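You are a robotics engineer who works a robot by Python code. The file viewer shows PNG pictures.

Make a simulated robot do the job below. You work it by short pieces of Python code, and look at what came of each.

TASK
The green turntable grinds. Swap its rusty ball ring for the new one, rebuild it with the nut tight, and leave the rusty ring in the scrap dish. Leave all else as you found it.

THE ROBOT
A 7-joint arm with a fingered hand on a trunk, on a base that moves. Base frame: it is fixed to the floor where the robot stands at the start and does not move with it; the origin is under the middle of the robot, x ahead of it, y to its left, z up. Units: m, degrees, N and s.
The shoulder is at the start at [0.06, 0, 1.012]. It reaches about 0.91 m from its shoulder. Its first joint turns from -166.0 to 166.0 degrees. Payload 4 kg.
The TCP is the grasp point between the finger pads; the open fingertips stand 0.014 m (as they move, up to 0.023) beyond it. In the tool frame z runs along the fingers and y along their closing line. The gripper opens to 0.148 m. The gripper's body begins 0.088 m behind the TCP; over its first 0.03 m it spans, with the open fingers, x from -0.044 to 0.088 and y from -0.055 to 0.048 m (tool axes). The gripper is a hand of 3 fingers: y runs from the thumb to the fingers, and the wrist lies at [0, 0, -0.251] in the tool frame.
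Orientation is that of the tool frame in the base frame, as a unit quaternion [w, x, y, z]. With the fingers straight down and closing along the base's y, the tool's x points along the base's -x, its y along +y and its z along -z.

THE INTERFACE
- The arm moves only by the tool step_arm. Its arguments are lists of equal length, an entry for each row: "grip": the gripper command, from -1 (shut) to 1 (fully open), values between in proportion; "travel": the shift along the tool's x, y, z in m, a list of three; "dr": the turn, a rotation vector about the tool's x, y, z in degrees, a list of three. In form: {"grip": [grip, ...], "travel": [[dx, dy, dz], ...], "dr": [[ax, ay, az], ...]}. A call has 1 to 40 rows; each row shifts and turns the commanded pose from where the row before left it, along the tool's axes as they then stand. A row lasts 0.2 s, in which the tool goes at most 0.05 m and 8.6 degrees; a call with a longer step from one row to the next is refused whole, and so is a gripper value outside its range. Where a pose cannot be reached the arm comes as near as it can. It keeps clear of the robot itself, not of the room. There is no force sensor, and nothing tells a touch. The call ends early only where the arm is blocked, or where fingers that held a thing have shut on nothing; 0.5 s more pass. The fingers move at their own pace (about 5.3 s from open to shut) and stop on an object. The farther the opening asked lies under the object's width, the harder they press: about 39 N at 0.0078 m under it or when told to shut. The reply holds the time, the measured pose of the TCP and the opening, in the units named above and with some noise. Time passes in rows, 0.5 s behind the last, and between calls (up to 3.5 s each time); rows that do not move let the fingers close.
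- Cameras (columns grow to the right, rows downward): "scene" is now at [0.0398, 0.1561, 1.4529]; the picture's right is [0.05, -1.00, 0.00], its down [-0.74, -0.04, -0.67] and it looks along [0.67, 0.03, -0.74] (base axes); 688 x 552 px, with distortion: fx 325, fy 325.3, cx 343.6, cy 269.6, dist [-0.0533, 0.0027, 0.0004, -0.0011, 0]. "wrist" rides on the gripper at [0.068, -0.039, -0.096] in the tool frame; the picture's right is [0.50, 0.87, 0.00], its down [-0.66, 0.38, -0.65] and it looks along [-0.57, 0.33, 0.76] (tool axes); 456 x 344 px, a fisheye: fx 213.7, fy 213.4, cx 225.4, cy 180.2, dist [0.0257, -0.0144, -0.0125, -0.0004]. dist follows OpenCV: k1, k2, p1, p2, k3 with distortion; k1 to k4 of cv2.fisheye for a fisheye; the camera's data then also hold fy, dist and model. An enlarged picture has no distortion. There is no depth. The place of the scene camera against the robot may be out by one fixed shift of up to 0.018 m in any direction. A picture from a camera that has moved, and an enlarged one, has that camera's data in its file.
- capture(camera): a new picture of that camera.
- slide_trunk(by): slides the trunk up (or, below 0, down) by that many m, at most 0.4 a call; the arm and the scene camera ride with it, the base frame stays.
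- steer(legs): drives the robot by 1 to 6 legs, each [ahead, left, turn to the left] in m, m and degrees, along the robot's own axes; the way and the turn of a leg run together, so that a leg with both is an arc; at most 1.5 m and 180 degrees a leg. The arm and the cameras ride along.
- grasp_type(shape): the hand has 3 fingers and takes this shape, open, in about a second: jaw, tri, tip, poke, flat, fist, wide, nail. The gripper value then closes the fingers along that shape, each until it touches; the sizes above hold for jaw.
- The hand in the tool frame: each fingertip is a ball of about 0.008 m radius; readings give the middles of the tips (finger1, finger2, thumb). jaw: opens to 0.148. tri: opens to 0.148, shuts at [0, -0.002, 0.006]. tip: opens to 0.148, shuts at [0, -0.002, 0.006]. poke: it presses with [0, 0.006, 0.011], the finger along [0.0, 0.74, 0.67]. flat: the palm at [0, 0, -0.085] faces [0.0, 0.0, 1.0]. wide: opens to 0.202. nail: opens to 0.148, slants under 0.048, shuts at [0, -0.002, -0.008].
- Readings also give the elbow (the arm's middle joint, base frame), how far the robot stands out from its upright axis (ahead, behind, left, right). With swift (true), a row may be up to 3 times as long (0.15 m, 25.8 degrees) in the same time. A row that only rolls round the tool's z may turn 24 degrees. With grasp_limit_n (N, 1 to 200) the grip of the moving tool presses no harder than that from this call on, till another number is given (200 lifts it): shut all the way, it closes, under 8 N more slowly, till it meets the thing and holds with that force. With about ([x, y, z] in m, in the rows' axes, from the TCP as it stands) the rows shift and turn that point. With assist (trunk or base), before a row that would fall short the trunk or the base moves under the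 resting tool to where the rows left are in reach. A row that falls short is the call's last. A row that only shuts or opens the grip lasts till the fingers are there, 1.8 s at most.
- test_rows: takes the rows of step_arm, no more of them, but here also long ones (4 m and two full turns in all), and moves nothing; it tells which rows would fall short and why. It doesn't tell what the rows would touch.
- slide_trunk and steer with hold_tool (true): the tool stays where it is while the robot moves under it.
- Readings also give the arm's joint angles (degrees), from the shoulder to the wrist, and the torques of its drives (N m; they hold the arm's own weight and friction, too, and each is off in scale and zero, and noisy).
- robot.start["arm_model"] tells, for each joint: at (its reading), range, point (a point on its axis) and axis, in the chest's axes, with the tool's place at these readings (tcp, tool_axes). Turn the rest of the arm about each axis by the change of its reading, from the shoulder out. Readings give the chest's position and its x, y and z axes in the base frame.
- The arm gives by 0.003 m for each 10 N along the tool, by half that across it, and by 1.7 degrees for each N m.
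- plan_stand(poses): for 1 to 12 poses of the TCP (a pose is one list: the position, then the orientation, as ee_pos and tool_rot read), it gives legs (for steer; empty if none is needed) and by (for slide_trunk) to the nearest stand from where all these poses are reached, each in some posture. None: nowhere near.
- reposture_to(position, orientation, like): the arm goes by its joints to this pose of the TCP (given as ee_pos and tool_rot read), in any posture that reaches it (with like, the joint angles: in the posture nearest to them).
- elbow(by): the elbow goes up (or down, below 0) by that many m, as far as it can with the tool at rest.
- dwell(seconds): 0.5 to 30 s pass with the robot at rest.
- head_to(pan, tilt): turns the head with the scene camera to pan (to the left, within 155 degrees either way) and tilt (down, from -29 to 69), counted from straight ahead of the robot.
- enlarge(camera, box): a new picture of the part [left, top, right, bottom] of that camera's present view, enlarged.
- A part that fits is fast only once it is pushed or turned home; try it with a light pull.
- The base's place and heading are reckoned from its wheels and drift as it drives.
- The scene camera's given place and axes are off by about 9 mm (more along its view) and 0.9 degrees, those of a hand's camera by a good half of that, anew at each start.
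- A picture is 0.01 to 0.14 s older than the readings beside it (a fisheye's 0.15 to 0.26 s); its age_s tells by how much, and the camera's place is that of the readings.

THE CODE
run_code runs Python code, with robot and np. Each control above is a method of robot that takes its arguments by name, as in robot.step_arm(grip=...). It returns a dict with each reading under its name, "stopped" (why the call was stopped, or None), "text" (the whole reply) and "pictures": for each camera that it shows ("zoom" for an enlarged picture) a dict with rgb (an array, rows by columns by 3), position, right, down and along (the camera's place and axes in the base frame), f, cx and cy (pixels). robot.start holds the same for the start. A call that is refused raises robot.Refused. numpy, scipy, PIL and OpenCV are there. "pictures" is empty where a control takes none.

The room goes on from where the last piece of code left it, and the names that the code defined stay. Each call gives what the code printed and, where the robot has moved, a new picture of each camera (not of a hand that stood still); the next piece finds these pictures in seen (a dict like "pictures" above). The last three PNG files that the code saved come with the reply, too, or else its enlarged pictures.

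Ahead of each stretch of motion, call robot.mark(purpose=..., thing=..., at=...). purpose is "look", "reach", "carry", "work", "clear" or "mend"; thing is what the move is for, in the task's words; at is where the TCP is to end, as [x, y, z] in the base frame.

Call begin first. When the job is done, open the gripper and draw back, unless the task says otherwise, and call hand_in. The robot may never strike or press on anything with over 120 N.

Request:
begin()

```text
The code runs in /workdir/runs/start0.
clock: 0.0
ee_pos: [0.2836, -0.1963, 0.9933]
tool_rot: [0.0, 0.0, 1.0, 0.0]
grip_width: 0.1478
shape: jaw
fingertips: [[0.0707, 0.0408, 0.0065], [-0.0714, 0.0417, 0.0062], [0.0, -0.0815, 0.0061]]
joint angles: [33.3, -8.0, -7.0, 123.6, -1.1, 64.4, -129.8]
joint torques: [0.31, -5.1, -0.04, -5.59, 0.14, 0.03, -0.04]
elbow: [0.0481, 0.0038, 1.3516]
trunk travel left (down, up): [-0.447, 0.143]
robot x, y, heading: [0.0005, -0.0017, -0.0]
stands out: [0.366, 0.285, 0.332, 0.286]
chest position: [-0.0003, -0.0002, 1.0111]
chest axes: [[1.0, 0.0, 0.0], [0.0, 1.0, 0.0], [0.0, 0.0, 1.0]]
head pan, tilt: [3.0, 47.6]
at 0 s; pictures: scene, wrist
```

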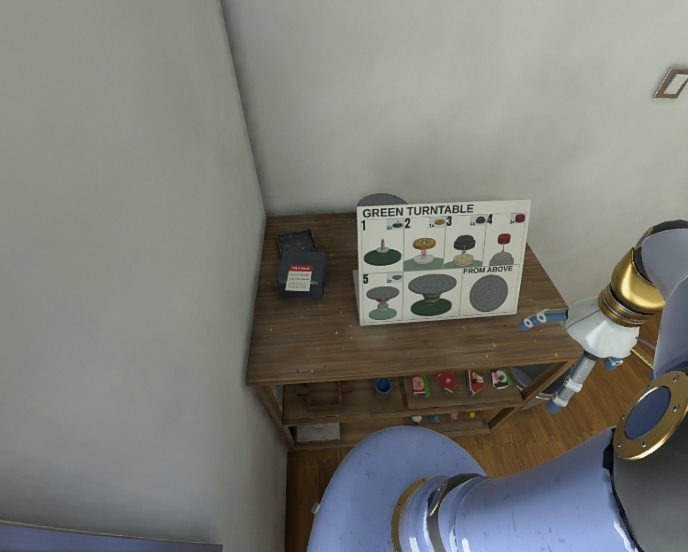

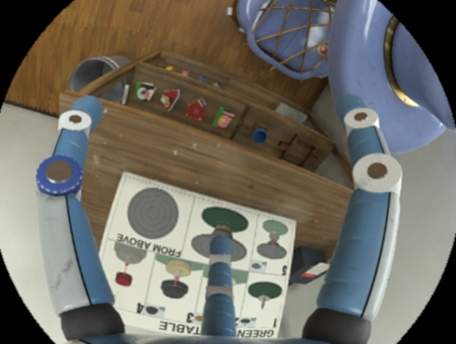

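```python
from PIL import Image
import json
print({k:v for k,v in robot.start.items() if k not in('pictures','text')})
for k,p in robot.start['pictures'].items(): print(k,{a:b for a,b in p.items() if a!='rgb'})
def zoom(cam,box,name):
    r=robot.enlarge(camera=cam,box=box)
    p=r['pictures']['zoom']
    Image.fromarray(p['rgb']).save(name)
    return p
z1=zoom('scene',[345,185,540,335],'z1.png')
z2=zoom('scene',[255,195,395,315],'z2.png')
z3=zoom('scene',[270,340,580,460],'z3.png')
print({a:b for a,b in z1.items() if a!='rgb'}, z1['rgb'].shape)
```

```text
{'stopped': None, 'clock': 0.0, 'ee_pos': [0.2836, -0.1963, 0.9933], 'tool_rot': [0.0, 0.0, 1.0, 0.0], 'grip_width': 0.1478, 'shape': 'jaw', 'fingertips': [[0.0707, 0.0408, 0.0065], [-0.0714, 0.0417, 0.0062], [0.0, -0.0815, 0.0061]], 'joint angles': [33.3, -8.0, -7.0, 123.6, -1.1, 64.4, -129.8], 'joint torques': [0.31, -5.1, -0.04, -5.59, 0.14, 0.03, -0.04], 'elbow': [0.0481, 0.0038, 1.3516], 'trunk travel left (down, up)': [-0.447, 0.143], 'robot x, y, heading': [0.0005, -0.0017, -0.0], 'stands out': [0.366, 0.285, 0.332, 0.286], 'chest position': [-0.0003, -0.0002, 1.0111], 'chest axes': [[1.0, 0.0, 0.0], [0.0, 1.0, 0.0], [0.0, 0.0, 1.0]], 'head pan, tilt': [3.0, 47.6], 'arm_model': {'at': [33.35, -8.04, -7.03, 123.55, -1.08, 64.43, -129.85], 'range': [[-164.0, 164.0], [-84.0, 118.0], [-147.0, 147.0], [2.0, 147.0], [-164.0, 164.0], [-115.0, 115.0], [-172.0, 172.0]], 'point': [[0.06, 0.0, -0.1617], [0.06, 0.0, 0.0002], [0.0482, 0.0077, 0.1002], [0.0482, 0.0024, 0.3386], [0.1315, -0.0681, 0.3268], [0.2839, -0.1951, 0.2319], [0.2839, -0.1951, 0.1619]], 'axis': [[0.0, 0.0, -1.0], [0.5497, 0.8353, 0.0], [-0.1168, 0.0768, 0.9902], [0.6468, 0.7624, 0.0171], [0.6926, -0.5779, -0.4316], [0.6407, 0.7678, 0.0001], [0.0, 0.0001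, -1.0]], 'slides': [False, False, False, False, False, False, False], 'tcp': [0.2839, -0.1951, -0.0188], 'tool_axes': [[-1.0, 0.0, 0.0], [0.0, 1.0, 0.0001], [0.0, 0.0001, -1.0]]}}
scene {'position': array([0.0398, 0.1561, 1.4529]), 'right': array([ 0.0516, -0.9987,  0.    ]), 'down': array([-0.7371, -0.0381, -0.6748]), 'along': array([ 0.6739,  0.0348, -0.738 ]), 'f': 325.0, 'cx': 343.6, 'cy': 269.6, 'fy': 325.3, 'dist': array([-0.0533,  0.0027,  0.0004, -0.0011,  0.    ]), 'model': 'radial', 'age_s': 0.042}
wrist {'position': array([ 0.2168, -0.2351,  1.0896]), 'right': array([-0.5002,  0.8659, -0.001 ]), 'down': array([0.6546, 0.3789, 0.6541]), 'along': array([ 0.5668,  0.3265, -0.7564]), 'f': 213.7, 'cx': 225.4, 'cy': 180.2, 'fy': 213.4, 'dist': array([ 0.0257, -0.0144, -0.0125, -0.0004]), 'model': 'fisheye', 'age_s': 0.245}
{'position': array([0.0398, 0.1561, 1.4529]), 'right': array([ 0.0516, -0.9987,  0.    ]), 'down': array([-0.7371, -0.0381, -0.6748]), 'along': array([ 0.6739,  0.0348, -0.738 ]), 'f': 1116.7, 'cx': -5.0, 'cy': 308.1, 'age_s': 0.042} (548, 688, 3)
at 0 s; pictures: z1.png, z2.png, z3.png
```

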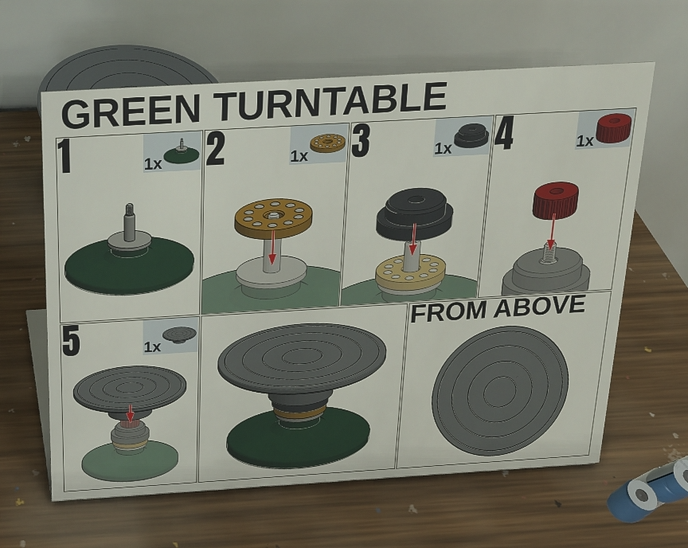

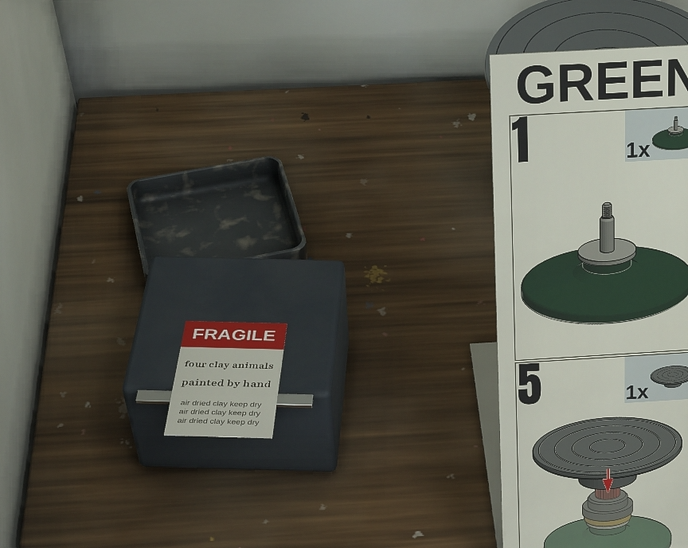

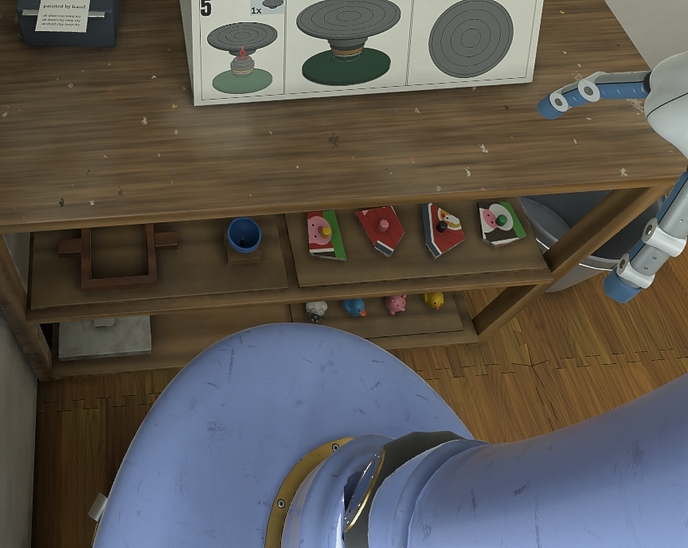

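```python
z1=zoom('scene',[355,210,450,275],'z1.png')
z2=zoom('scene',[440,205,535,275],'z2.png')
z3=zoom('scene',[355,265,465,330],'z3.png')
```

```text
at 0 s; pictures: z1.png, z2.png, z3.png
```

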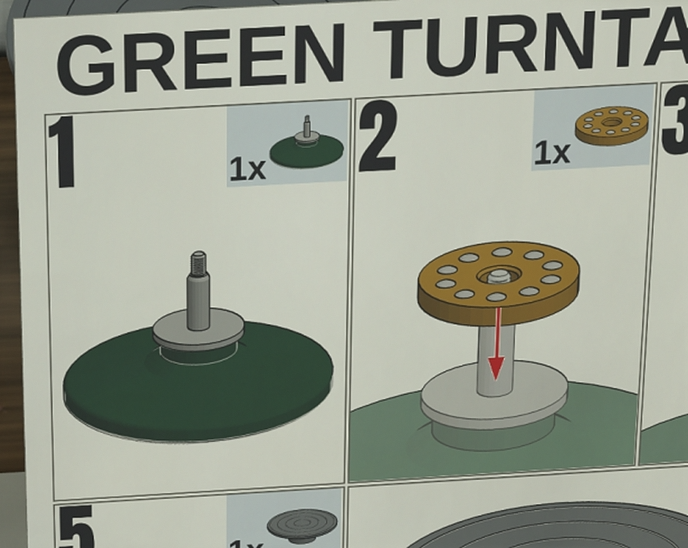

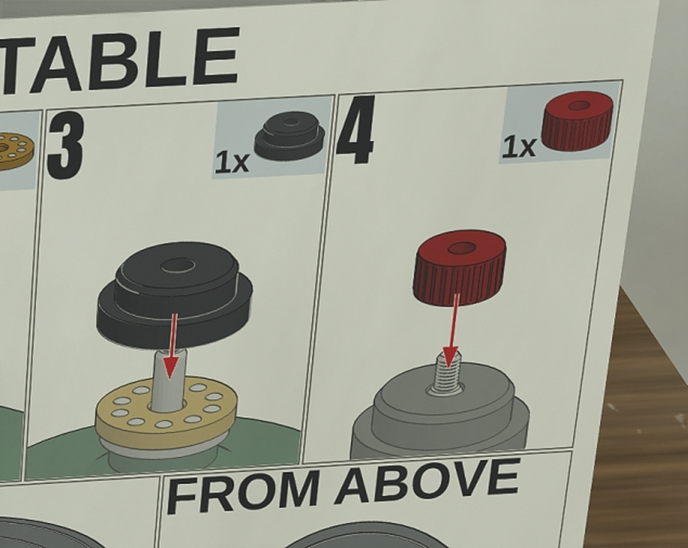

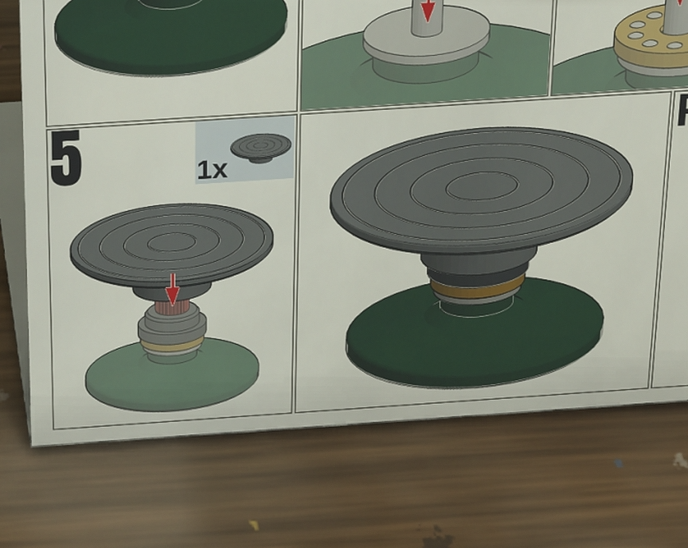

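```python
import cv2
from scipy.spatial.transform import Rotation as Rot
def ray(p,uv):
    u,v=uv
    K=np.array([[p['f'],0,p['cx']],[0,p.get('fy',p['f']),p['cy']],[0,0,1]])
    pt=np.array([[[u,v]]],float)
    if p.get('model')=='fisheye':
        n=cv2.fisheye.undistortPoints(pt,K,np.array(p['dist'],float))[0,0]
    elif 'dist' in p:
        n=cv2.undistortPoints(pt,K,np.array(p['dist'],float))[0,0]
    else:
        n=[(u-p['cx'])/p['f'],(v-p['cy'])/p['f']]
    d=np.array(p['along'])+n[0]*np.array(p['right'])+n[1]*np.array(p['down'])
    return np.array(p['position'],float),d/np.linalg.norm(d)
def onz(p,uv,z):
    o,d=ray(p,uv); return o+d*(z-o[2])/d[2]
def tri(*obs):
    A=np.zeros((3,3));b=np.zeros(3);rs=[]
    for p,uv in obs:
        o,d=ray(p,uv);M=np.eye(3)-np.outer(d,d);A+=M;b+=M@o;rs.append((o,M))
    x=np.linalg.solve(A,b)
    return x,[float(np.linalg.norm(M@(x-o))) for o,M in rs]
def proj(p,X):
    X=np.atleast_2d(np.array(X,float))
    R=np.array([p['right'],p['down'],p['along']],float)
    c=(X-np.array(p['position']))@R.T
    K=np.array([[p['f'],0,p['cx']],[0,p.get('fy',p['f']),p['cy']],[0,0,1]])
    if p.get('model')=='fisheye':
        r=np.hypot(c[:,0],c[:,1]);th=np.arctan2(r,c[:,2]);k=p['dist']
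        td=th*(1+k[0]*th**2+k[1]*th**4+k[2]*th**6+k[3]*th**8)
        return np.c_[K[0,0]*td*c[:,0]/r+K[0,2],K[1,1]*td*c[:,1]/r+K[1,2]]
    d=np.array(p['dist'],float) if 'dist' in p else np.zeros(5)
    return cv2.projectPoints(c,np.zeros(3),np.zeros(3),K,d)[0][:,0]
np.set_printoptions(precision=4,suppress=True)
S0=robot.start['pictures']['scene'];W0=robot.start['pictures']['wrist']
print('board BL',tri((S0,(360,326)),(W0,(297,221))))
print('board BR',tri((S0,(516,313)),(W0,(124,172))))
print('table FR',tri((S0,(585,359)),(W0,(60,94))))
for z in (0.7,0.75,0.8):
  print(z,[onz(S0,uv,z) for uv in [(247,383),(266,216),(360,326),(516,313),(527,243),(353,271)]])
Image.fromarray(W0['rgb']).resize((1368,1032),Image.LANCZOS).save('w.png')
```

```text
board BL (array([0.4891, 0.1375, 0.7585]), [0.0032797442014155633, 0.003279744201415471])
board BR (array([ 0.5689, -0.2913,  0.7341]), [0.006900111834817527, 0.006900111834817573])
table FR (array([ 0.535 , -0.5752,  0.5741]), [0.02332497816785972, 0.023324978167859767])
0.7 [array([0.3476, 0.4039, 0.7   ]), array([0.9816, 0.4932, 0.7   ]), array([0.5227, 0.1364, 0.7   ]), array([ 0.586 , -0.3066,  0.7   ]), array([ 0.8849, -0.4369,  0.7   ]), array([0.7229, 0.1619, 0.7   ])]
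0.75 [array([0.3271, 0.3874, 0.75  ]), array([0.9191, 0.4708, 0.75  ]), array([0.4906, 0.1377, 0.75  ]), array([ 0.5497, -0.2759,  0.75  ]), array([ 0.8288, -0.3976,  0.75  ]), array([0.6775, 0.1616, 0.75  ])]
0.8 [array([0.3067, 0.371 , 0.8   ]), array([0.8565, 0.4485, 0.8   ]), array([0.4586, 0.139 , 0.8   ]), array([ 0.5134, -0.2452,  0.8   ]), array([ 0.7727, -0.3582,  0.8   ]), array([0.6322, 0.1612, 0.8   ])]
at 0 s; pictures: w.png
```

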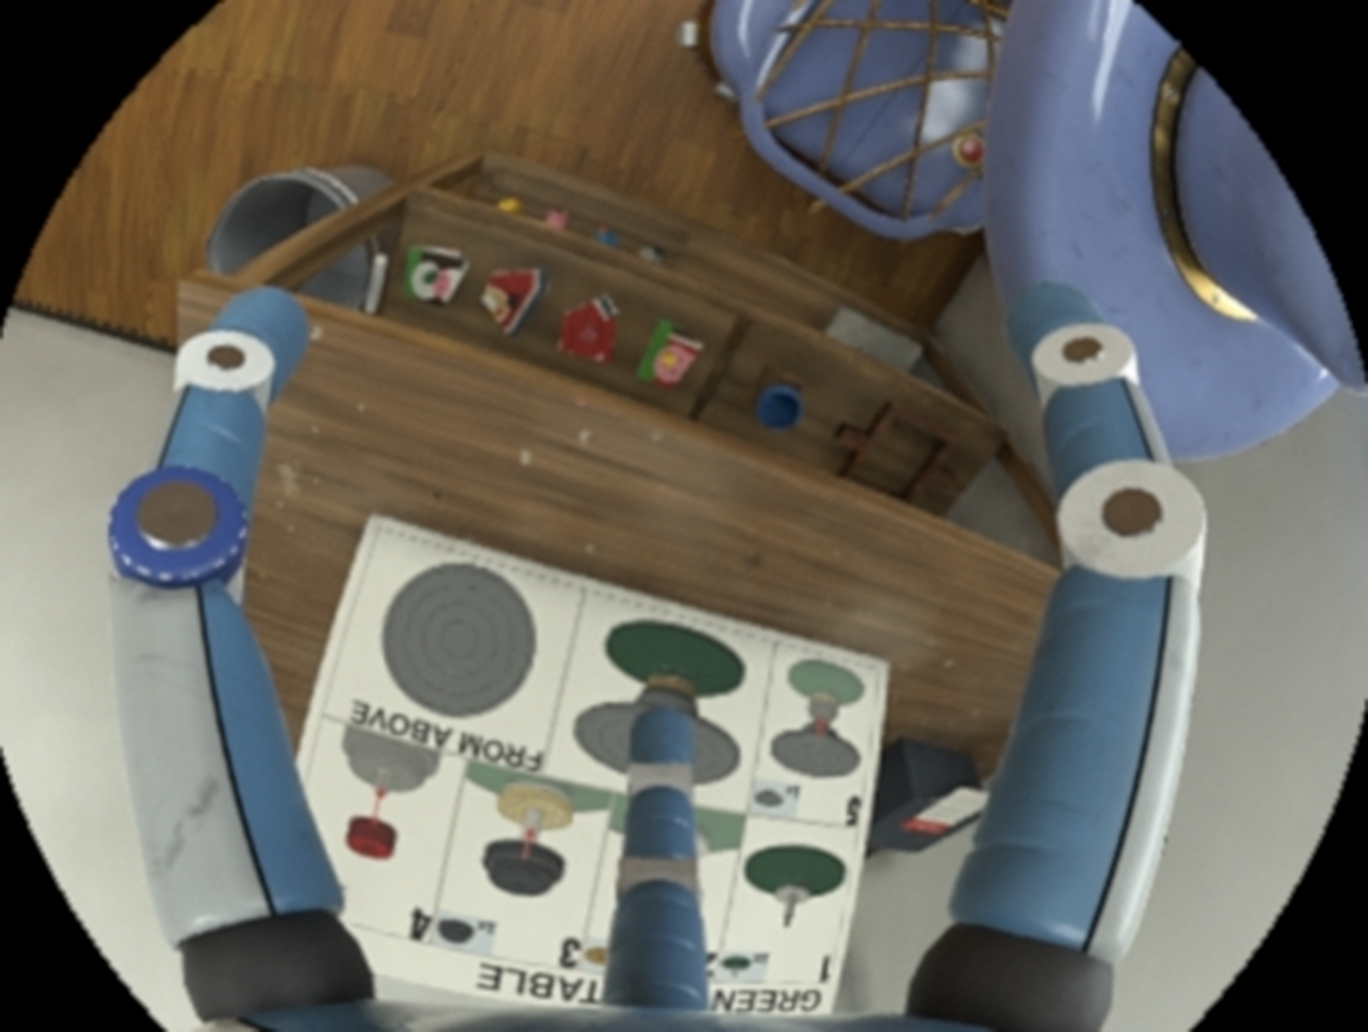

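```python
robot.mark(purpose='look',thing='green turntable',at=[0.2836,-0.1963,0.9933])
r=robot.head_to(pan=-60,tilt=35)
S1=r['pictures']['scene']
print(r['text'])
```

```text
Traceback (most recent call last):
  File "code4", line 3, in <module>
    S1=r['pictures']['scene']
       ~~~~~~~~~~~~~^^^^^^^^^
KeyError: 'scene'
at 2 s; pictures: scene, wrist
```

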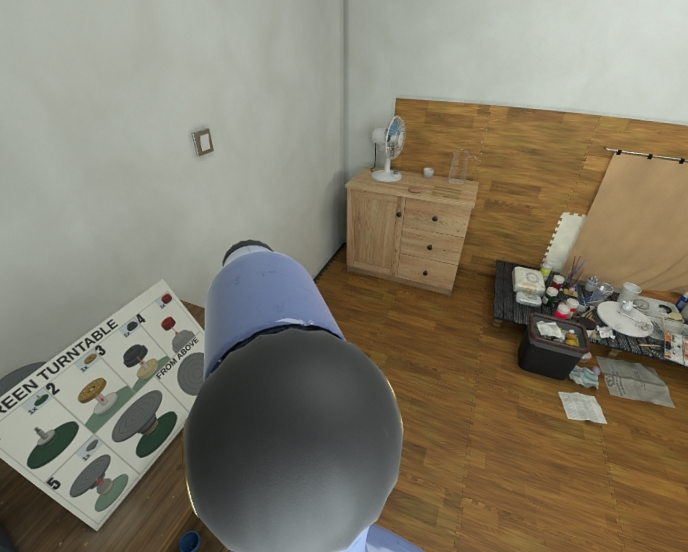

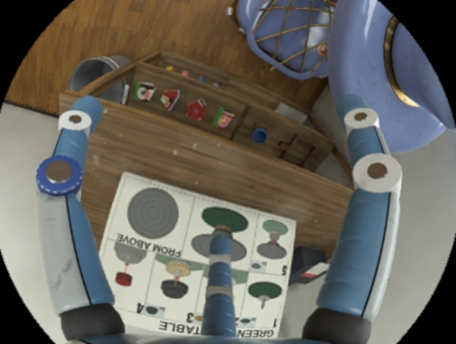

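```python
S1=seen['scene']
print({a:b for a,b in S1.items() if a!='rgb'})
BL=onz(S0,(360,326),0.75);BR=onz(S0,(516,313),0.75)
e=(BR-BL)/np.linalg.norm(BR-BL);print(BL,BR,np.linalg.norm(BR-BL),e)
for uv,B in (((357,201),BL),((531,200),BR)):
    o,d=ray(S0,uv);t=((B-o)@e)/(d@e);print('top',o+t*d)
    for z in (0.98,1.0,1.02,1.04): print('  ',onz(S0,uv,z))
print('TR',tri((S0,(531,200)),(S1,(163,279))))
print('BL',tri((S0,(360,326)),(S1,(96,530))))
for z in (0.8,0.85,0.9,0.95): print('platter',onz(S0,(357.5,207),z),onz(S0,(382,193),z),onz(S0,(408,204),z))
print('dish',[onz(S0,uv,0.775) for uv in ((278,235),(309,230),(315,248))])
for z in (0,0.25,0.3): print('bucket',[onz(W0,uv,z) for uv in ((70,82),(90,58),(110,58),(127,80))])
print('leg',onz(W0,(162,51),0),onz(S0,(488,433),0),onz(S0,(290,450),0))
z1=zoom('scene',[0,330,110,420],'z1.png')
```

```text
{'position': array([-0.0034,  0.0529,  1.4764]), 'right': array([-0.866 , -0.5001,  0.    ]), 'down': array([-0.2867,  0.4964, -0.8194]), 'along': array([ 0.4098, -0.7095, -0.5733]), 'f': 325.0, 'cx': 343.6, 'cy': 269.6, 'fy': 325.3, 'dist': array([-0.0533,  0.0027,  0.0004, -0.0011,  0.    ]), 'model': 'radial', 'age_s': 0.038}
[0.4906 0.1377 0.75  ] [ 0.5497 -0.2759  0.75  ] 0.41785387157461884 [ 0.1414 -0.9899  0.    ]
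top [0.6266 0.1572 1.033 ]
   [0.7007 0.1573 0.98  ]
   [0.6727 0.1573 1.    ]
   [0.6448 0.1572 1.02  ]
   [0.6168 0.1572 1.04  ]
top [ 0.6923 -0.2555  1.0081]
   [ 0.7334 -0.2815  0.98  ]
   [ 0.7041 -0.263   1.    ]
   [ 0.6748 -0.2445  1.02  ]
   [ 0.6454 -0.226   1.04  ]
TR (array([ 0.781 , -0.3112,  0.9488]), [0.0009900468955142652, 0.0009900468955144626])
BL (array([0.5632, 0.1342, 0.6412]), [0.0023895546261085187, 0.002389554626108552])
platter [0.9188 0.1553 0.8   ] [1.0042 0.0717 0.8   ] [ 0.945  -0.0138  0.8   ]
platter [0.8515 0.1554 0.85  ] [0.9303 0.0782 0.85  ] [ 0.8757 -0.0008  0.85  ]
platter [0.7842 0.1555 0.9   ] [0.8565 0.0846 0.9   ] [0.8064 0.0122 0.9   ]
platter [0.7168 0.1555 0.95  ] [0.7826 0.0911 0.95  ] [0.737  0.0252 0.95  ]
dish [array([0.7951, 0.4013, 0.775 ]), array([0.8237, 0.3069, 0.775 ]), array([0.7423, 0.2786, 0.775 ])]
bucket [array([ 0.8288, -0.9395,  0.    ]), array([ 0.6426, -0.836 ,  0.    ]), array([ 0.6027, -0.7109,  0.    ]), array([ 0.684 , -0.5719,  0.    ])]
bucket [array([ 0.6884, -0.7779,  0.25  ]), array([ 0.5449, -0.6981,  0.25  ]), array([ 0.5142, -0.6017,  0.25  ]), array([ 0.5768, -0.4946,  0.25  ])]
bucket [array([ 0.6603, -0.7456,  0.3   ]), array([ 0.5253, -0.6706,  0.3   ]), array([ 0.4965, -0.5799,  0.3   ]), array([ 0.5554, -0.4791,  0.3   ])]
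leg [ 0.4631 -0.4529  0.    ] [ 0.4651 -0.4335  0.    ] [0.3637 0.3906 0.    ]
at 2 s; pictures: z1.png
```

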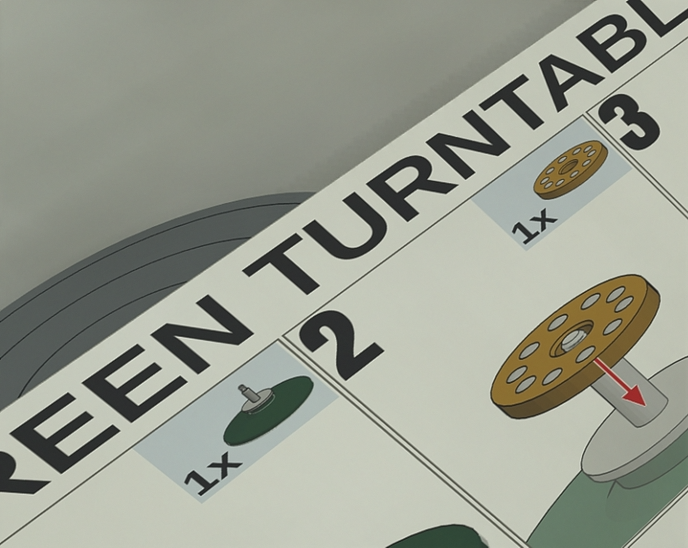

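```python
r=robot.head_to(pan=-145,tilt=30)
```

```text
at 4 s; pictures: scene, wrist
```

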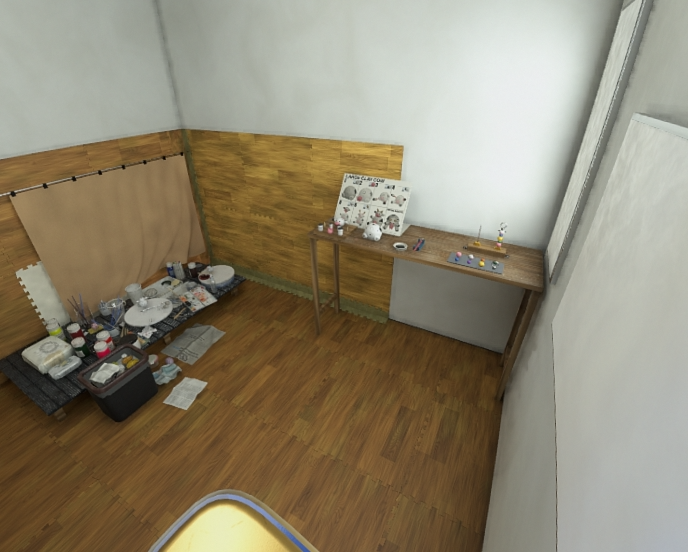

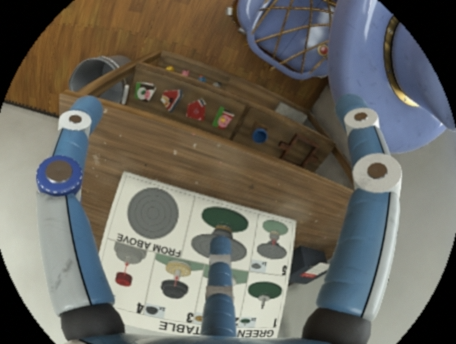

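```python
S2=seen['scene']
z1=zoom('scene',[305,165,435,265],'z1.png')
z2=zoom('scene',[420,200,550,300],'z2.png')
```

```text
at 4 s; pictures: z1.png, z2.png
```

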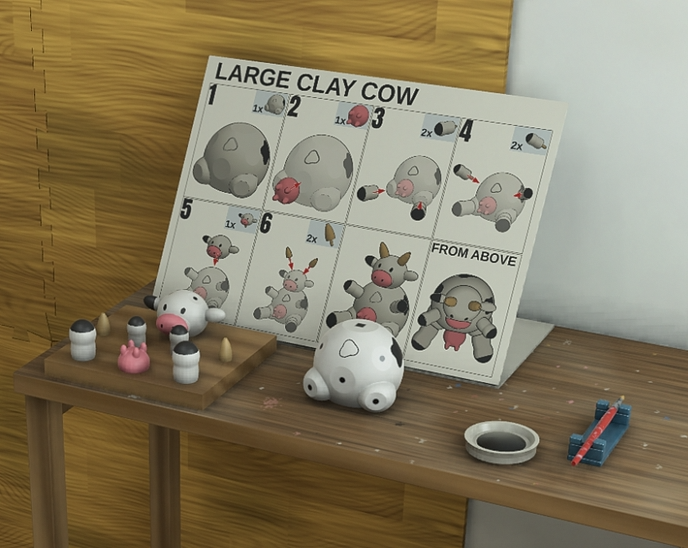

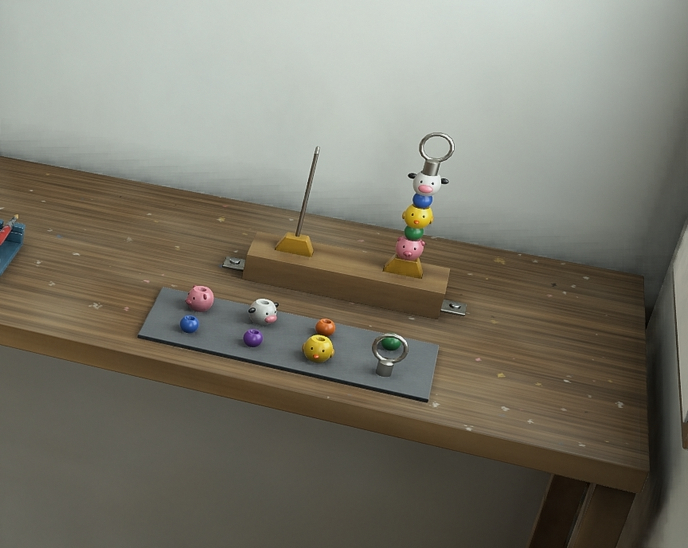

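```python
print('wall floor',[onz(S0,uv,0) for uv in ((288,452),(283,550))],[onz(S2,uv,0) for uv in ((500,410),(482,550))])
for z in (0.1,0.2,0.3,0.4): print('base',z,[onz(W0,np.array(uv)/3,z) for uv in ((900,238),(750,140),(715,60),(688,35),(725,92),(980,228))])
for z in (0.7,0.8,0.85,0.9): print('chest',z,[onz(S0,uv,z) for uv in ((405,426),(340,465),(308,545),(480,465))],[onz(W0,np.array(uv)/3,z) for uv in ((985,230),(1200,455),(1040,400))])
for z in (0.1,0.2,0.3): print(onz(S0,(316,508),z))
print(robot.plan_stand(poses=[[0.85,0.08,0.85,0,0,1,0]]))
```

```text
wall floor [array([0.3558, 0.3975, 0.    ]), array([0.0408, 0.3656, 0.    ])] [array([-1.5219,  0.1399,  0.    ]), array([-0.8434,  0.2368,  0.    ])]
base 0.1 [array([0.2371, 0.1816, 0.1   ]), array([ 0.2406, -0.0993,  0.1   ]), array([ 0.1621, -0.2053,  0.1   ]), array([ 0.1482, -0.257 ,  0.1   ]), array([ 0.1969, -0.1681,  0.1   ]), array([0.1395, 0.2818, 0.1   ])]
base 0.2 [array([0.2351, 0.1395, 0.2   ]), array([ 0.2382, -0.113 ,  0.2   ]), array([ 0.1677, -0.2083,  0.2   ]), array([ 0.1551, -0.2548,  0.2   ]), array([ 0.1989, -0.1749,  0.2   ]), array([0.1473, 0.2295, 0.2   ])]
base 0.3 [array([0.233 , 0.0974, 0.3   ]), array([ 0.2358, -0.1267,  0.3   ]), array([ 0.1732, -0.2113,  0.3   ]), array([ 0.1621, -0.2526,  0.3   ]), array([ 0.2009, -0.1817,  0.3   ]), array([0.1551, 0.1773, 0.3   ])]
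base 0.4 [array([0.231 , 0.0553, 0.4   ]), array([ 0.2334, -0.1404,  0.4   ]), array([ 0.1787, -0.2143,  0.4   ]), array([ 0.169 , -0.2504,  0.4   ]), array([ 0.2029, -0.1884,  0.4   ]), array([0.1629, 0.1251, 0.4   ])]
chest 0.7 [array([0.2686, 0.0323, 0.7   ]), array([0.1851, 0.1707, 0.7   ]), array([0.0503, 0.2206, 0.7   ]), array([ 0.1961, -0.1185,  0.7   ])] [array([ 0.1852, -0.0279,  0.7   ]), array([0.1817, 0.2929, 0.7   ]), array([0.2513, 0.0993, 0.7   ])]
chest 0.8 [array([0.2382, 0.0487, 0.8   ]), array([0.1658, 0.1688, 0.8   ]), array([0.0489, 0.2121, 0.8   ]), array([ 0.1754, -0.082 ,  0.8   ])] [array([ 0.1933, -0.0811,  0.8   ]), array([0.1907, 0.1574, 0.8   ]), array([0.2425, 0.0135, 0.8   ])]
chest 0.85 [array([0.223 , 0.0569, 0.85  ]), array([0.1561, 0.1678, 0.85  ]), array([0.0482, 0.2078, 0.85  ]), array([ 0.165 , -0.0638,  0.85  ])] [array([ 0.1973, -0.1077,  0.85  ]), array([0.1952, 0.0896, 0.85  ]), array([ 0.238 , -0.0295,  0.85  ])]
chest 0.9 [array([0.2078, 0.0652, 0.9   ]), array([0.1465, 0.1668, 0.9   ]), array([0.0475, 0.2035, 0.9   ]), array([ 0.1546, -0.0456,  0.9   ])] [array([ 0.2014, -0.1343,  0.9   ]), array([0.1997, 0.0218, 0.9   ]), array([ 0.2336, -0.0724,  0.9   ])]
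[0.1626 0.2567 0.1   ]
[0.1536 0.2493 0.2   ]
[0.1445 0.2418 0.3   ]
{'stopped': None, 'text': 'legs: None\nby: None', 'legs': None, 'by': None, 'pictures': {}}
at 4 s; pictures: scene, wrist
```

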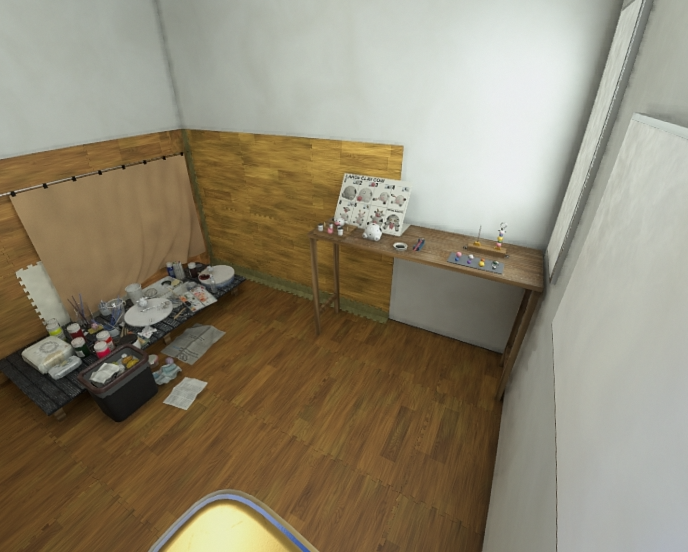

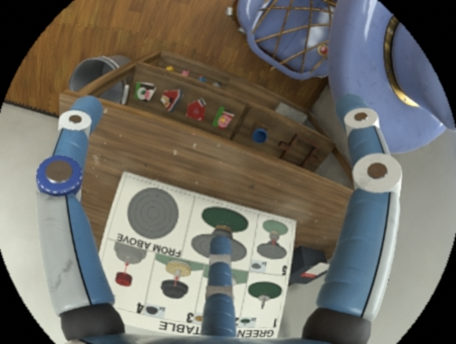

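```python
for x,y in ((0.7,0),(0.75,0),(0.78,0),(0.8,0),(0.82,0),(0.8,-0.2),(0.85,-0.2),(0.9,-0.25),(0.76,0.33)):
    r=robot.plan_stand(poses=[[x,y,0.85,0,0,1,0]]);print(x,y,r['legs'],r['by'])
AM=robot.start['arm_model']
q0=np.array(AM['at']);PT=np.array(AM['point']);AX=np.array(AM['axis']);AX/=np.linalg.norm(AX,axis=1)[:,None]
RG=np.array(AM['range'])
def fk(q):
    R=np.eye(3);t=np.zeros(3);pts=[]
    for i in range(7):
        pts.append(R@PT[i]+t)
        Ri=Rot.from_rotvec(AX[i]*np.radians(q[i]-q0[i])).as_matrix()
        t=t+R@(PT[i]-Ri@PT[i]);R=R@Ri
    return R@np.array(AM['tcp'])+t,R@np.array(AM['tool_axes']).T,np.array(pts)
print(fk(np.zeros(7)))
```

```text
0.7 0 [[0.15, -0.075, 0.0]] 0.0
0.75 0 [[0.15, 0.0, 0.0]] 0.1
0.78 0 [[0.15, 0.0, 0.0]] 0.1
0.8 0 [[0.15, 0.0, 0.0]] 0.1
0.82 0 [[0.15, 0.0, 0.0]] 0.1
0.8 -0.2 [[0.15, -0.15, 0.0]] 0.1
0.85 -0.2 None None
0.9 -0.25 None None
0.76 0.33 [[0.525, 0.825, 0.0]] 0.0
(array([0.0601, 0.    , 0.911 ]), array([[-0.0001, -1.    ,  0.0001],
       [ 1.    , -0.0001, -0.    ],
       [ 0.    ,  0.0001,  1.    ]]), array([[ 0.06  ,  0.    , -0.1617],
       [ 0.06  ,  0.    ,  0.0002],
       [ 0.06  , -0.0001,  0.1012],
       [ 0.0965, -0.    ,  0.3368],
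       [ 0.0601, -0.0001,  0.4404],
       [ 0.0601,  0.    ,  0.6603],
       [ 0.0601,  0.    ,  0.7303]]))
at 4 s; pictures: scene, wrist
```

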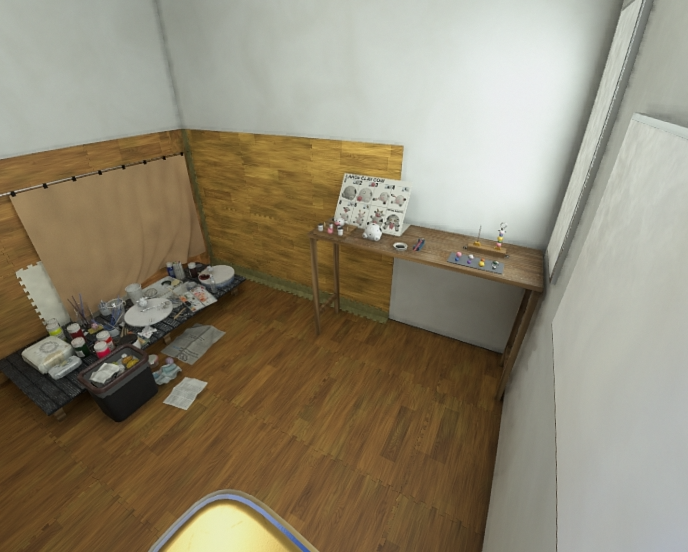

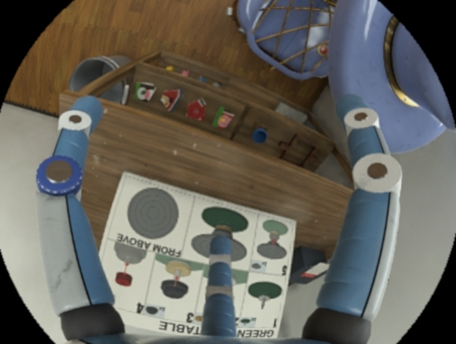

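```python
robot.mark(purpose='look',thing='green turntable',at=[0.2836,-0.1963,1.133])
r=robot.head_to(pan=0,tilt=45)
r=robot.slide_trunk(by=0.14)
print(r['text'])
```

```text
clock: 8.7
ee_pos: [0.2837, -0.1949, 1.1317]
tool_rot: [0.0, 0.0, 1.0, 0.0]
grip_width: 0.1478
shape: jaw
fingertips: [[0.0707, 0.0408, 0.0065], [-0.0714, 0.0417, 0.0062], [0.0, -0.0815, 0.0061]]
joint angles: [33.5, -8.1, -6.9, 123.6, -1.1, 64.4, -129.9]
joint torques: [0.29, -5.48, -0.16, -6.26, 0.12, 0.11, -0.05]
elbow: [0.047, 0.0036, 1.4899]
trunk travel left (down, up): [-0.587, 0.003]
robot x, y, heading: [0.0005, -0.0017, -0.0]
stands out: [0.366, 0.285, 0.329, 0.286]
chest position: [-0.0002, 0.0006, 1.152]
chest axes: [[1.0, 0.0, 0.0001], [0.0, 1.0, -0.0001], [-0.0001, 0.0001, 1.0]]
head pan, tilt: [0.1, 45.0]
at 9 s; pictures: scene, wrist
```

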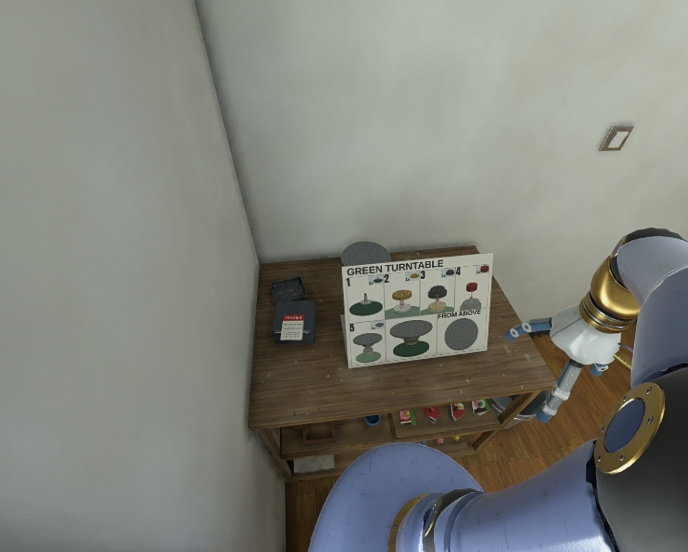

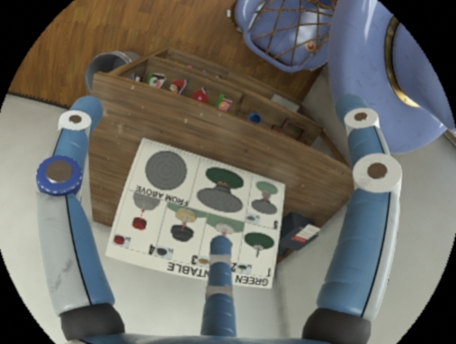

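```python
S3=seen['scene'];W3=seen['wrist']
z1=zoom('scene',[255,225,405,345],'z1.png')
z2=zoom('scene',[240,225,570,490],'z2.png')
z3=zoom('wrist',[85,110,335,300],'z3.png')
print({a:b for a,b in z3.items() if a!='rgb'})
```

```text
{'position': array([ 0.2177, -0.2343,  1.2283]), 'right': array([-0.4989,  0.8666,  0.0005]), 'down': array([0.6566, 0.3776, 0.6528]), 'along': array([ 0.5656,  0.3261, -0.7575]), 'f': 300.9, 'cx': 265.0, 'cy': 174.7, 'age_s': 0.244}
at 9 s; pictures: z1.png, z2.png, z3.png
```

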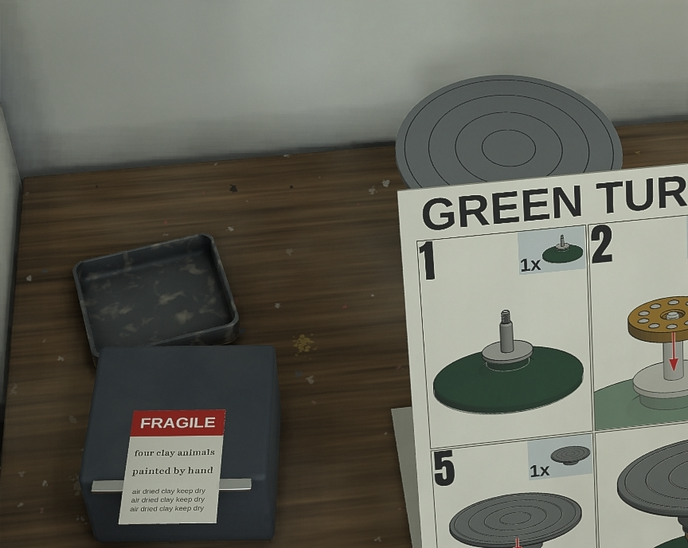

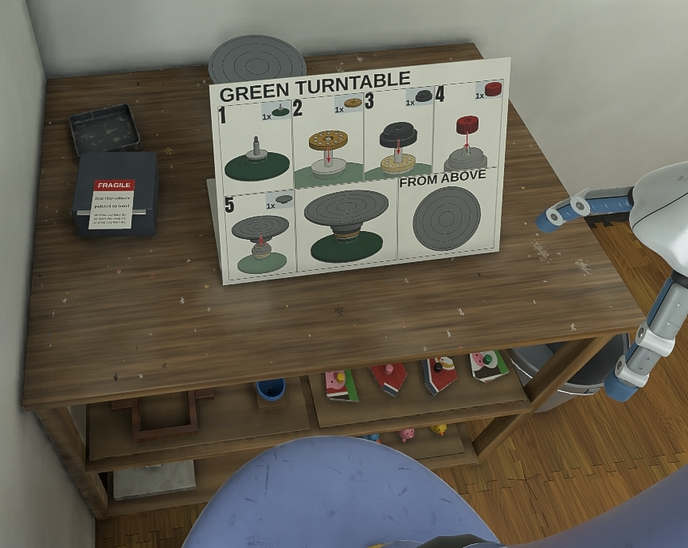

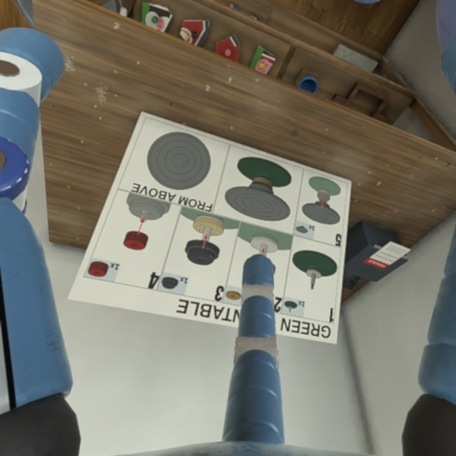

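```python
Z3a,Z3b,Z3w=z1,z2,z3
for n,a,b,c in (('BL',(223,286),(351,179),(360,326)),('BR',(499,252),(141,111),(516,313)),('TL',(209,85),(337,344),(357,201)),('TR',(511,58),(68,298),(531,200))):
    print(n,tri((Z3b,a),(Z3w,b)),tri((Z3b,a),(S0,c)))
print('tableBR',tri((Z3b,(475,43)),(Z3w,(49,242))))
print('tableFL',tri((Z3b,(22,404)),(S0,(247,383))),'BLc',tri((Z3b,(47,80)),(S0,(266,216))))
print('FR',tri((W0,(60,94)),(W3,(93,72))))
for z in (0.73,0.75): print([onz(Z3b,uv,z) for uv in ((22,404),(47,80),(475,43),(645,318))])
for z in (0.83,0.85,0.87,0.89): print(z,onz(Z3a,(509,148),z),onz(Z3a,(396,150),z),onz(Z3a,(622,152),z),onz(Z3a,(500,75),z),onz(S0,(382,193),z))
```

```text
BL (array([0.4943, 0.1369, 0.7487]), [0.0005633080301780119, 0.0005633080301778829]) (array([0.5045, 0.1369, 0.7283]), [0.0002920531028923462, 0.000292053102892339])
BR (array([ 0.5743, -0.2965,  0.7153]), [0.004542343092816685, 0.004542343092816611]) (array([ 0.5471, -0.2746,  0.7531]), [0.0006843029682775991, 0.0006843029682777624])
TL (array([0.636 , 0.1543, 1.0221]), [0.006299811407050255, 0.006299811407050278]) (array([0.5899, 0.1567, 1.0593]), [0.00042842054349450076, 0.00042842054349444654])
TR (array([ 0.6964, -0.2634,  1.0173]), [0.010624112377906746, 0.010624112377906763]) (array([ 0.7049, -0.2636,  0.9994]), [0.00011024732697230552, 0.00011024732697232507])
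tableBR (array([ 1.0392, -0.3907,  0.7493]), [0.01057730159693512, 0.010577301596935169])
tableFL (array([0.3584, 0.4129, 0.6731]), [0.00025700471142995116, 0.0002570047114299165]) BLc (array([0.908 , 0.4657, 0.7591]), [0.0011172808395742138, 0.0011172808395740132])
FR (array([ 0.4331, -0.4716,  0.7583]), [0.002958476054279836, 0.0029584760542797944])
[array([0.3389, 0.397 , 0.73  ]), array([0.9384, 0.4755, 0.73  ]), array([ 1.0496, -0.3914,  0.73  ]), array([ 0.4551, -0.46  ,  0.73  ])]
[array([0.332 , 0.3914, 0.75  ]), array([0.9178, 0.468 , 0.75  ]), array([ 1.0264, -0.3789,  0.75  ]), array([ 0.4456, -0.4459,  0.75  ])]
0.83 [0.87   0.0734 0.83  ] [0.8677 0.1596 0.83  ] [ 0.8656 -0.0124  0.83  ] [0.9563 0.0764 0.83  ] [0.9598 0.0756 0.83  ]
0.85 [0.8484 0.0754 0.85  ] [0.8462 0.1594 0.85  ] [ 0.8442 -0.0082  0.85  ] [0.9325 0.0784 0.85  ] [0.9303 0.0782 0.85  ]
0.87 [0.8269 0.0774 0.87  ] [0.8247 0.1591 0.87  ] [ 0.8227 -0.0039  0.87  ] [0.9087 0.0803 0.87  ] [0.9008 0.0808 0.87  ]
0.89 [0.8053 0.0794 0.89  ] [0.8031 0.1589 0.89  ] [0.8012 0.0004 0.89  ] [0.8848 0.0823 0.89  ] [0.8712 0.0833 0.89  ]
at 9 s; pictures: none, as the robot has not moved
```

```python
robot.mark(purpose='reach',thing='green turntable',at=[0.42,-0.18,1.13])
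r=robot.steer(legs=[[0.1075,-0.037,8.0]])
print(r['text'])
```

```text
clock: 10.1
ee_pos: [0.4178, -0.182, 1.1335]
tool_rot: [0.0, -0.071, 0.997, 0.0]
grip_width: 0.1478
shape: jaw
fingertips: [[0.0707, 0.0408, 0.0065], [-0.0714, 0.0417, 0.0062], [0.0, -0.0815, 0.0061]]
joint angles: [33.5, -8.1, -6.9, 123.6, -1.1, 64.5, -129.8]
joint torques: [0.2, -5.04, -0.1, -5.63, 0.2, -0.07, -0.04]
elbow: [0.1591, -0.0189, 1.4896]
trunk travel left (down, up): [-0.587, 0.003]
robot x, y, heading: [0.1065, -0.0295, 8.4]
stands out: [0.365, 0.346, 0.329, 0.286]
chest position: [0.1076, -0.0294, 1.151]
chest axes: [[0.9899, 0.1415, 0.0009], [-0.1415, 0.9899, -0.0002], [-0.0009, 0.0001, 1.0]]
head pan, tilt: [0.1, 45.0]
at 10 s; pictures: scene, wrist
```

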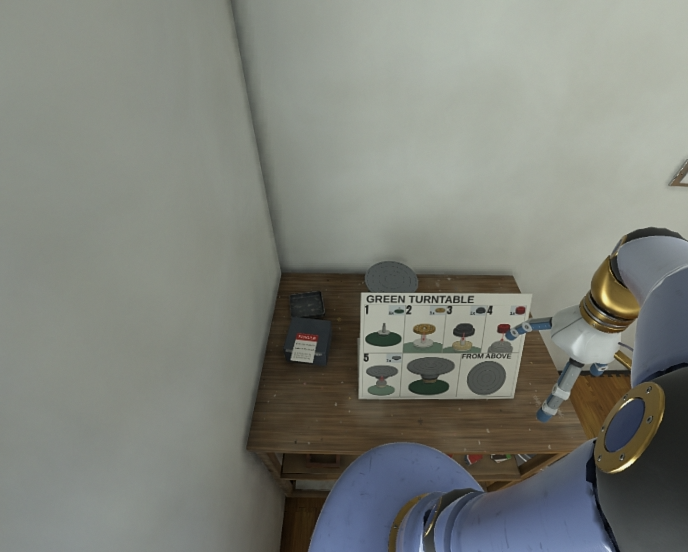

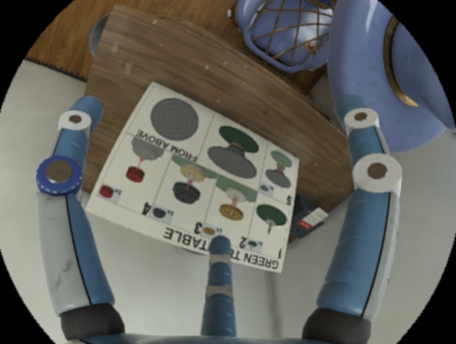

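```python
S4=seen['scene'];W4=seen['wrist']
Z4=zoom('scene',[275,250,425,370],'z1.png')
from scipy.spatial.transform import Slerp
TH=8.1
RT=Rot.from_euler('z',TH,degrees=True)
def B(p): return RT.apply(np.array(p,float))       # table frame -> base
def T(p): return RT.inv().apply(np.array(p,float))
def q2R(q): return Rot.from_quat([q[1],q[2],q[3],q[0]])
def R2q(R):
    x,y,z,w=R.as_quat();return [float(w),float(x),float(y),float(z)]
DOWN=q2R([0,0,1,0])
def ori(yaw=0,tilt=0,tdir=0):
    # table frame: hand down, rolled by yaw about the vertical, then fingers tilted by tilt toward heading tdir
    a=np.radians(tdir);ax=np.array([np.sin(a),-np.cos(a),0])
    return RT*Rot.from_rotvec(ax*np.radians(tilt))*Rot.from_euler('z',yaw,degrees=True)*DOWN
class St: pass
st=St();st.p=np.array(r['ee_pos']);st.R=q2R(r['tool_rot']);st.g=1.0;st.r=r
def sync(r=None):
    r=r or st.r
    st.p=np.array(r['ee_pos']);st.R=q2R(r['tool_rot']);st.r=r
def plan(wps,step=0.03,ang=7.5):
    # wps: (pos base, Rot or None, grip or None[, step])
    p,R,g=st.p.copy(),st.R,st.g;out=[]
    for w in wps:
        p1=np.array(w[0],float);R1=w[1] if w[1] is not None else R;g1=w[2] if len(w)>2 and w[2] is not None else g
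        s=w[3] if len(w)>3 else step
        n=int(max(1,np.ceil(np.linalg.norm(p1-p)/s-1e-6),np.ceil(np.degrees((R.inv()*R1).magnitude())/ang-1e-6)))
        sl=Slerp([0,1],Rot.concatenate([R,R1]))
        for i in range(1,n+1): out.append((p+(p1-p)*i/n,sl(i/n),g1))
        p,R,g=p1,R1,g1
    return out
def rows(poses,p=None,R=None):
    p=st.p if p is None else p;R=st.R if R is None else R
    G,TR,DR=[],[],[]
    for p1,R1,g in poses:
        TR.append([float(x) for x in R.inv().apply(p1-p)]);DR.append([float(x) for x in (R.inv()*R1).as_rotvec(degrees=True)]);G.append(float(g));p,R=p1,R1
    return dict(grip=G,travel=TR,dr=DR)
def show(r):
    print('t',r['clock'],'stopped',r['stopped'],'T',T(r['ee_pos']),'err',np.array(r['ee_pos'])-st.p,'rot err',(q2R(r['tool_rot'])*st.R.inv()).as_rotvec(degrees=True).round(2),'w',r['grip_width'])
    print('  q',r['joint angles'],'tq',r['joint torques'],'trunk',r['trunk travel left (down, up)'],'tips',r['fingertips'])
def run(poses,**kw):
    for i in range(0,len(poses),40):
        ch=poses[i:i+40]
        r=robot.step_arm(**rows(ch),**kw);st.r=r
        st.p,st.R,st.g=ch[-1][0].copy(),ch[-1][1],ch[-1][2]
        if r['stopped']:
            print(r['text']);sync(r);break
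    show(r);return r
def test(poses): print(robot.test_rows(**rows(poses))['text'])
def mark(purpose,thing,p): robot.mark(purpose=purpose,thing=thing,at=[float(x) for x in p])
tgt=B([0.74,-0.27,1.12])
P=plan([(tgt,ori(40),None)])
test(P)
```

```text
every row is in reach
fingertips at the last pose, as now bent (base frame): [[0.693, -0.189, 1.114], [0.788, -0.083, 1.114], [0.832, -0.218, 1.114]]
at 10 s; pictures: scene, wrist, z1.png
```

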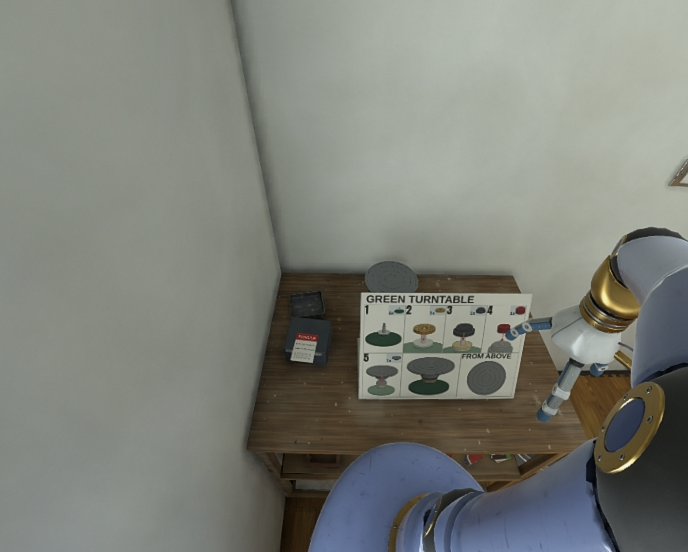

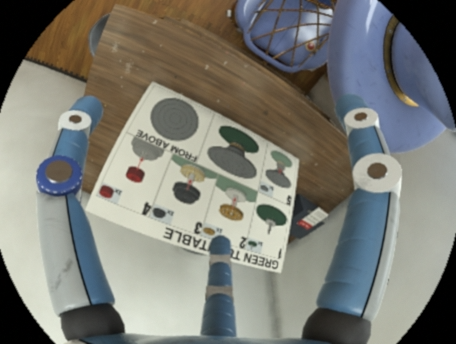

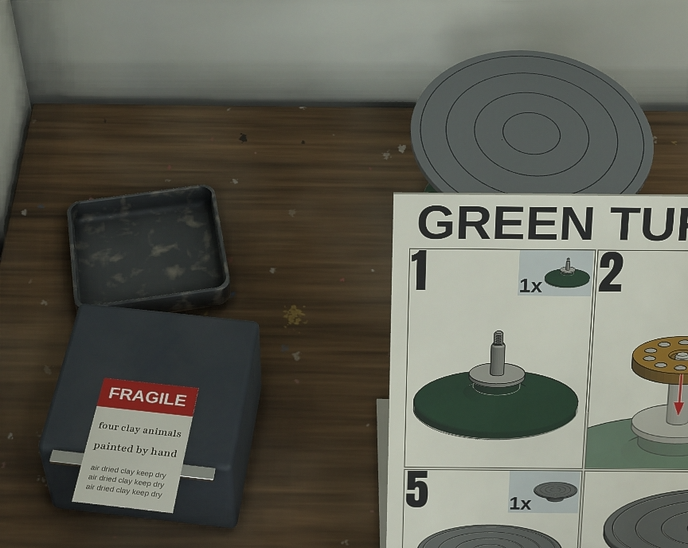

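```python
mark('look','new ball ring and green turntable',tgt)
r=run(P)
```

```text
t 13.2 stopped None T [ 0.7398 -0.2701  1.1195] err [-0.0002 -0.0002 -0.0005] rot err [ 0.1   0.05 -0.05] w 0.1478
  q [22.6, 56.1, 4.3, 29.5, -3.5, 94.6, -150.4] tq [0.59, -20.35, 0.13, -5.98, 0.22, 0.03, -0.05] trunk [-0.587, 0.003] tips [[0.0707, 0.0408, 0.0065], [-0.0714, 0.0417, 0.0062], [0.0, -0.0815, 0.0061]]
at 13 s; pictures: scene, wrist
```

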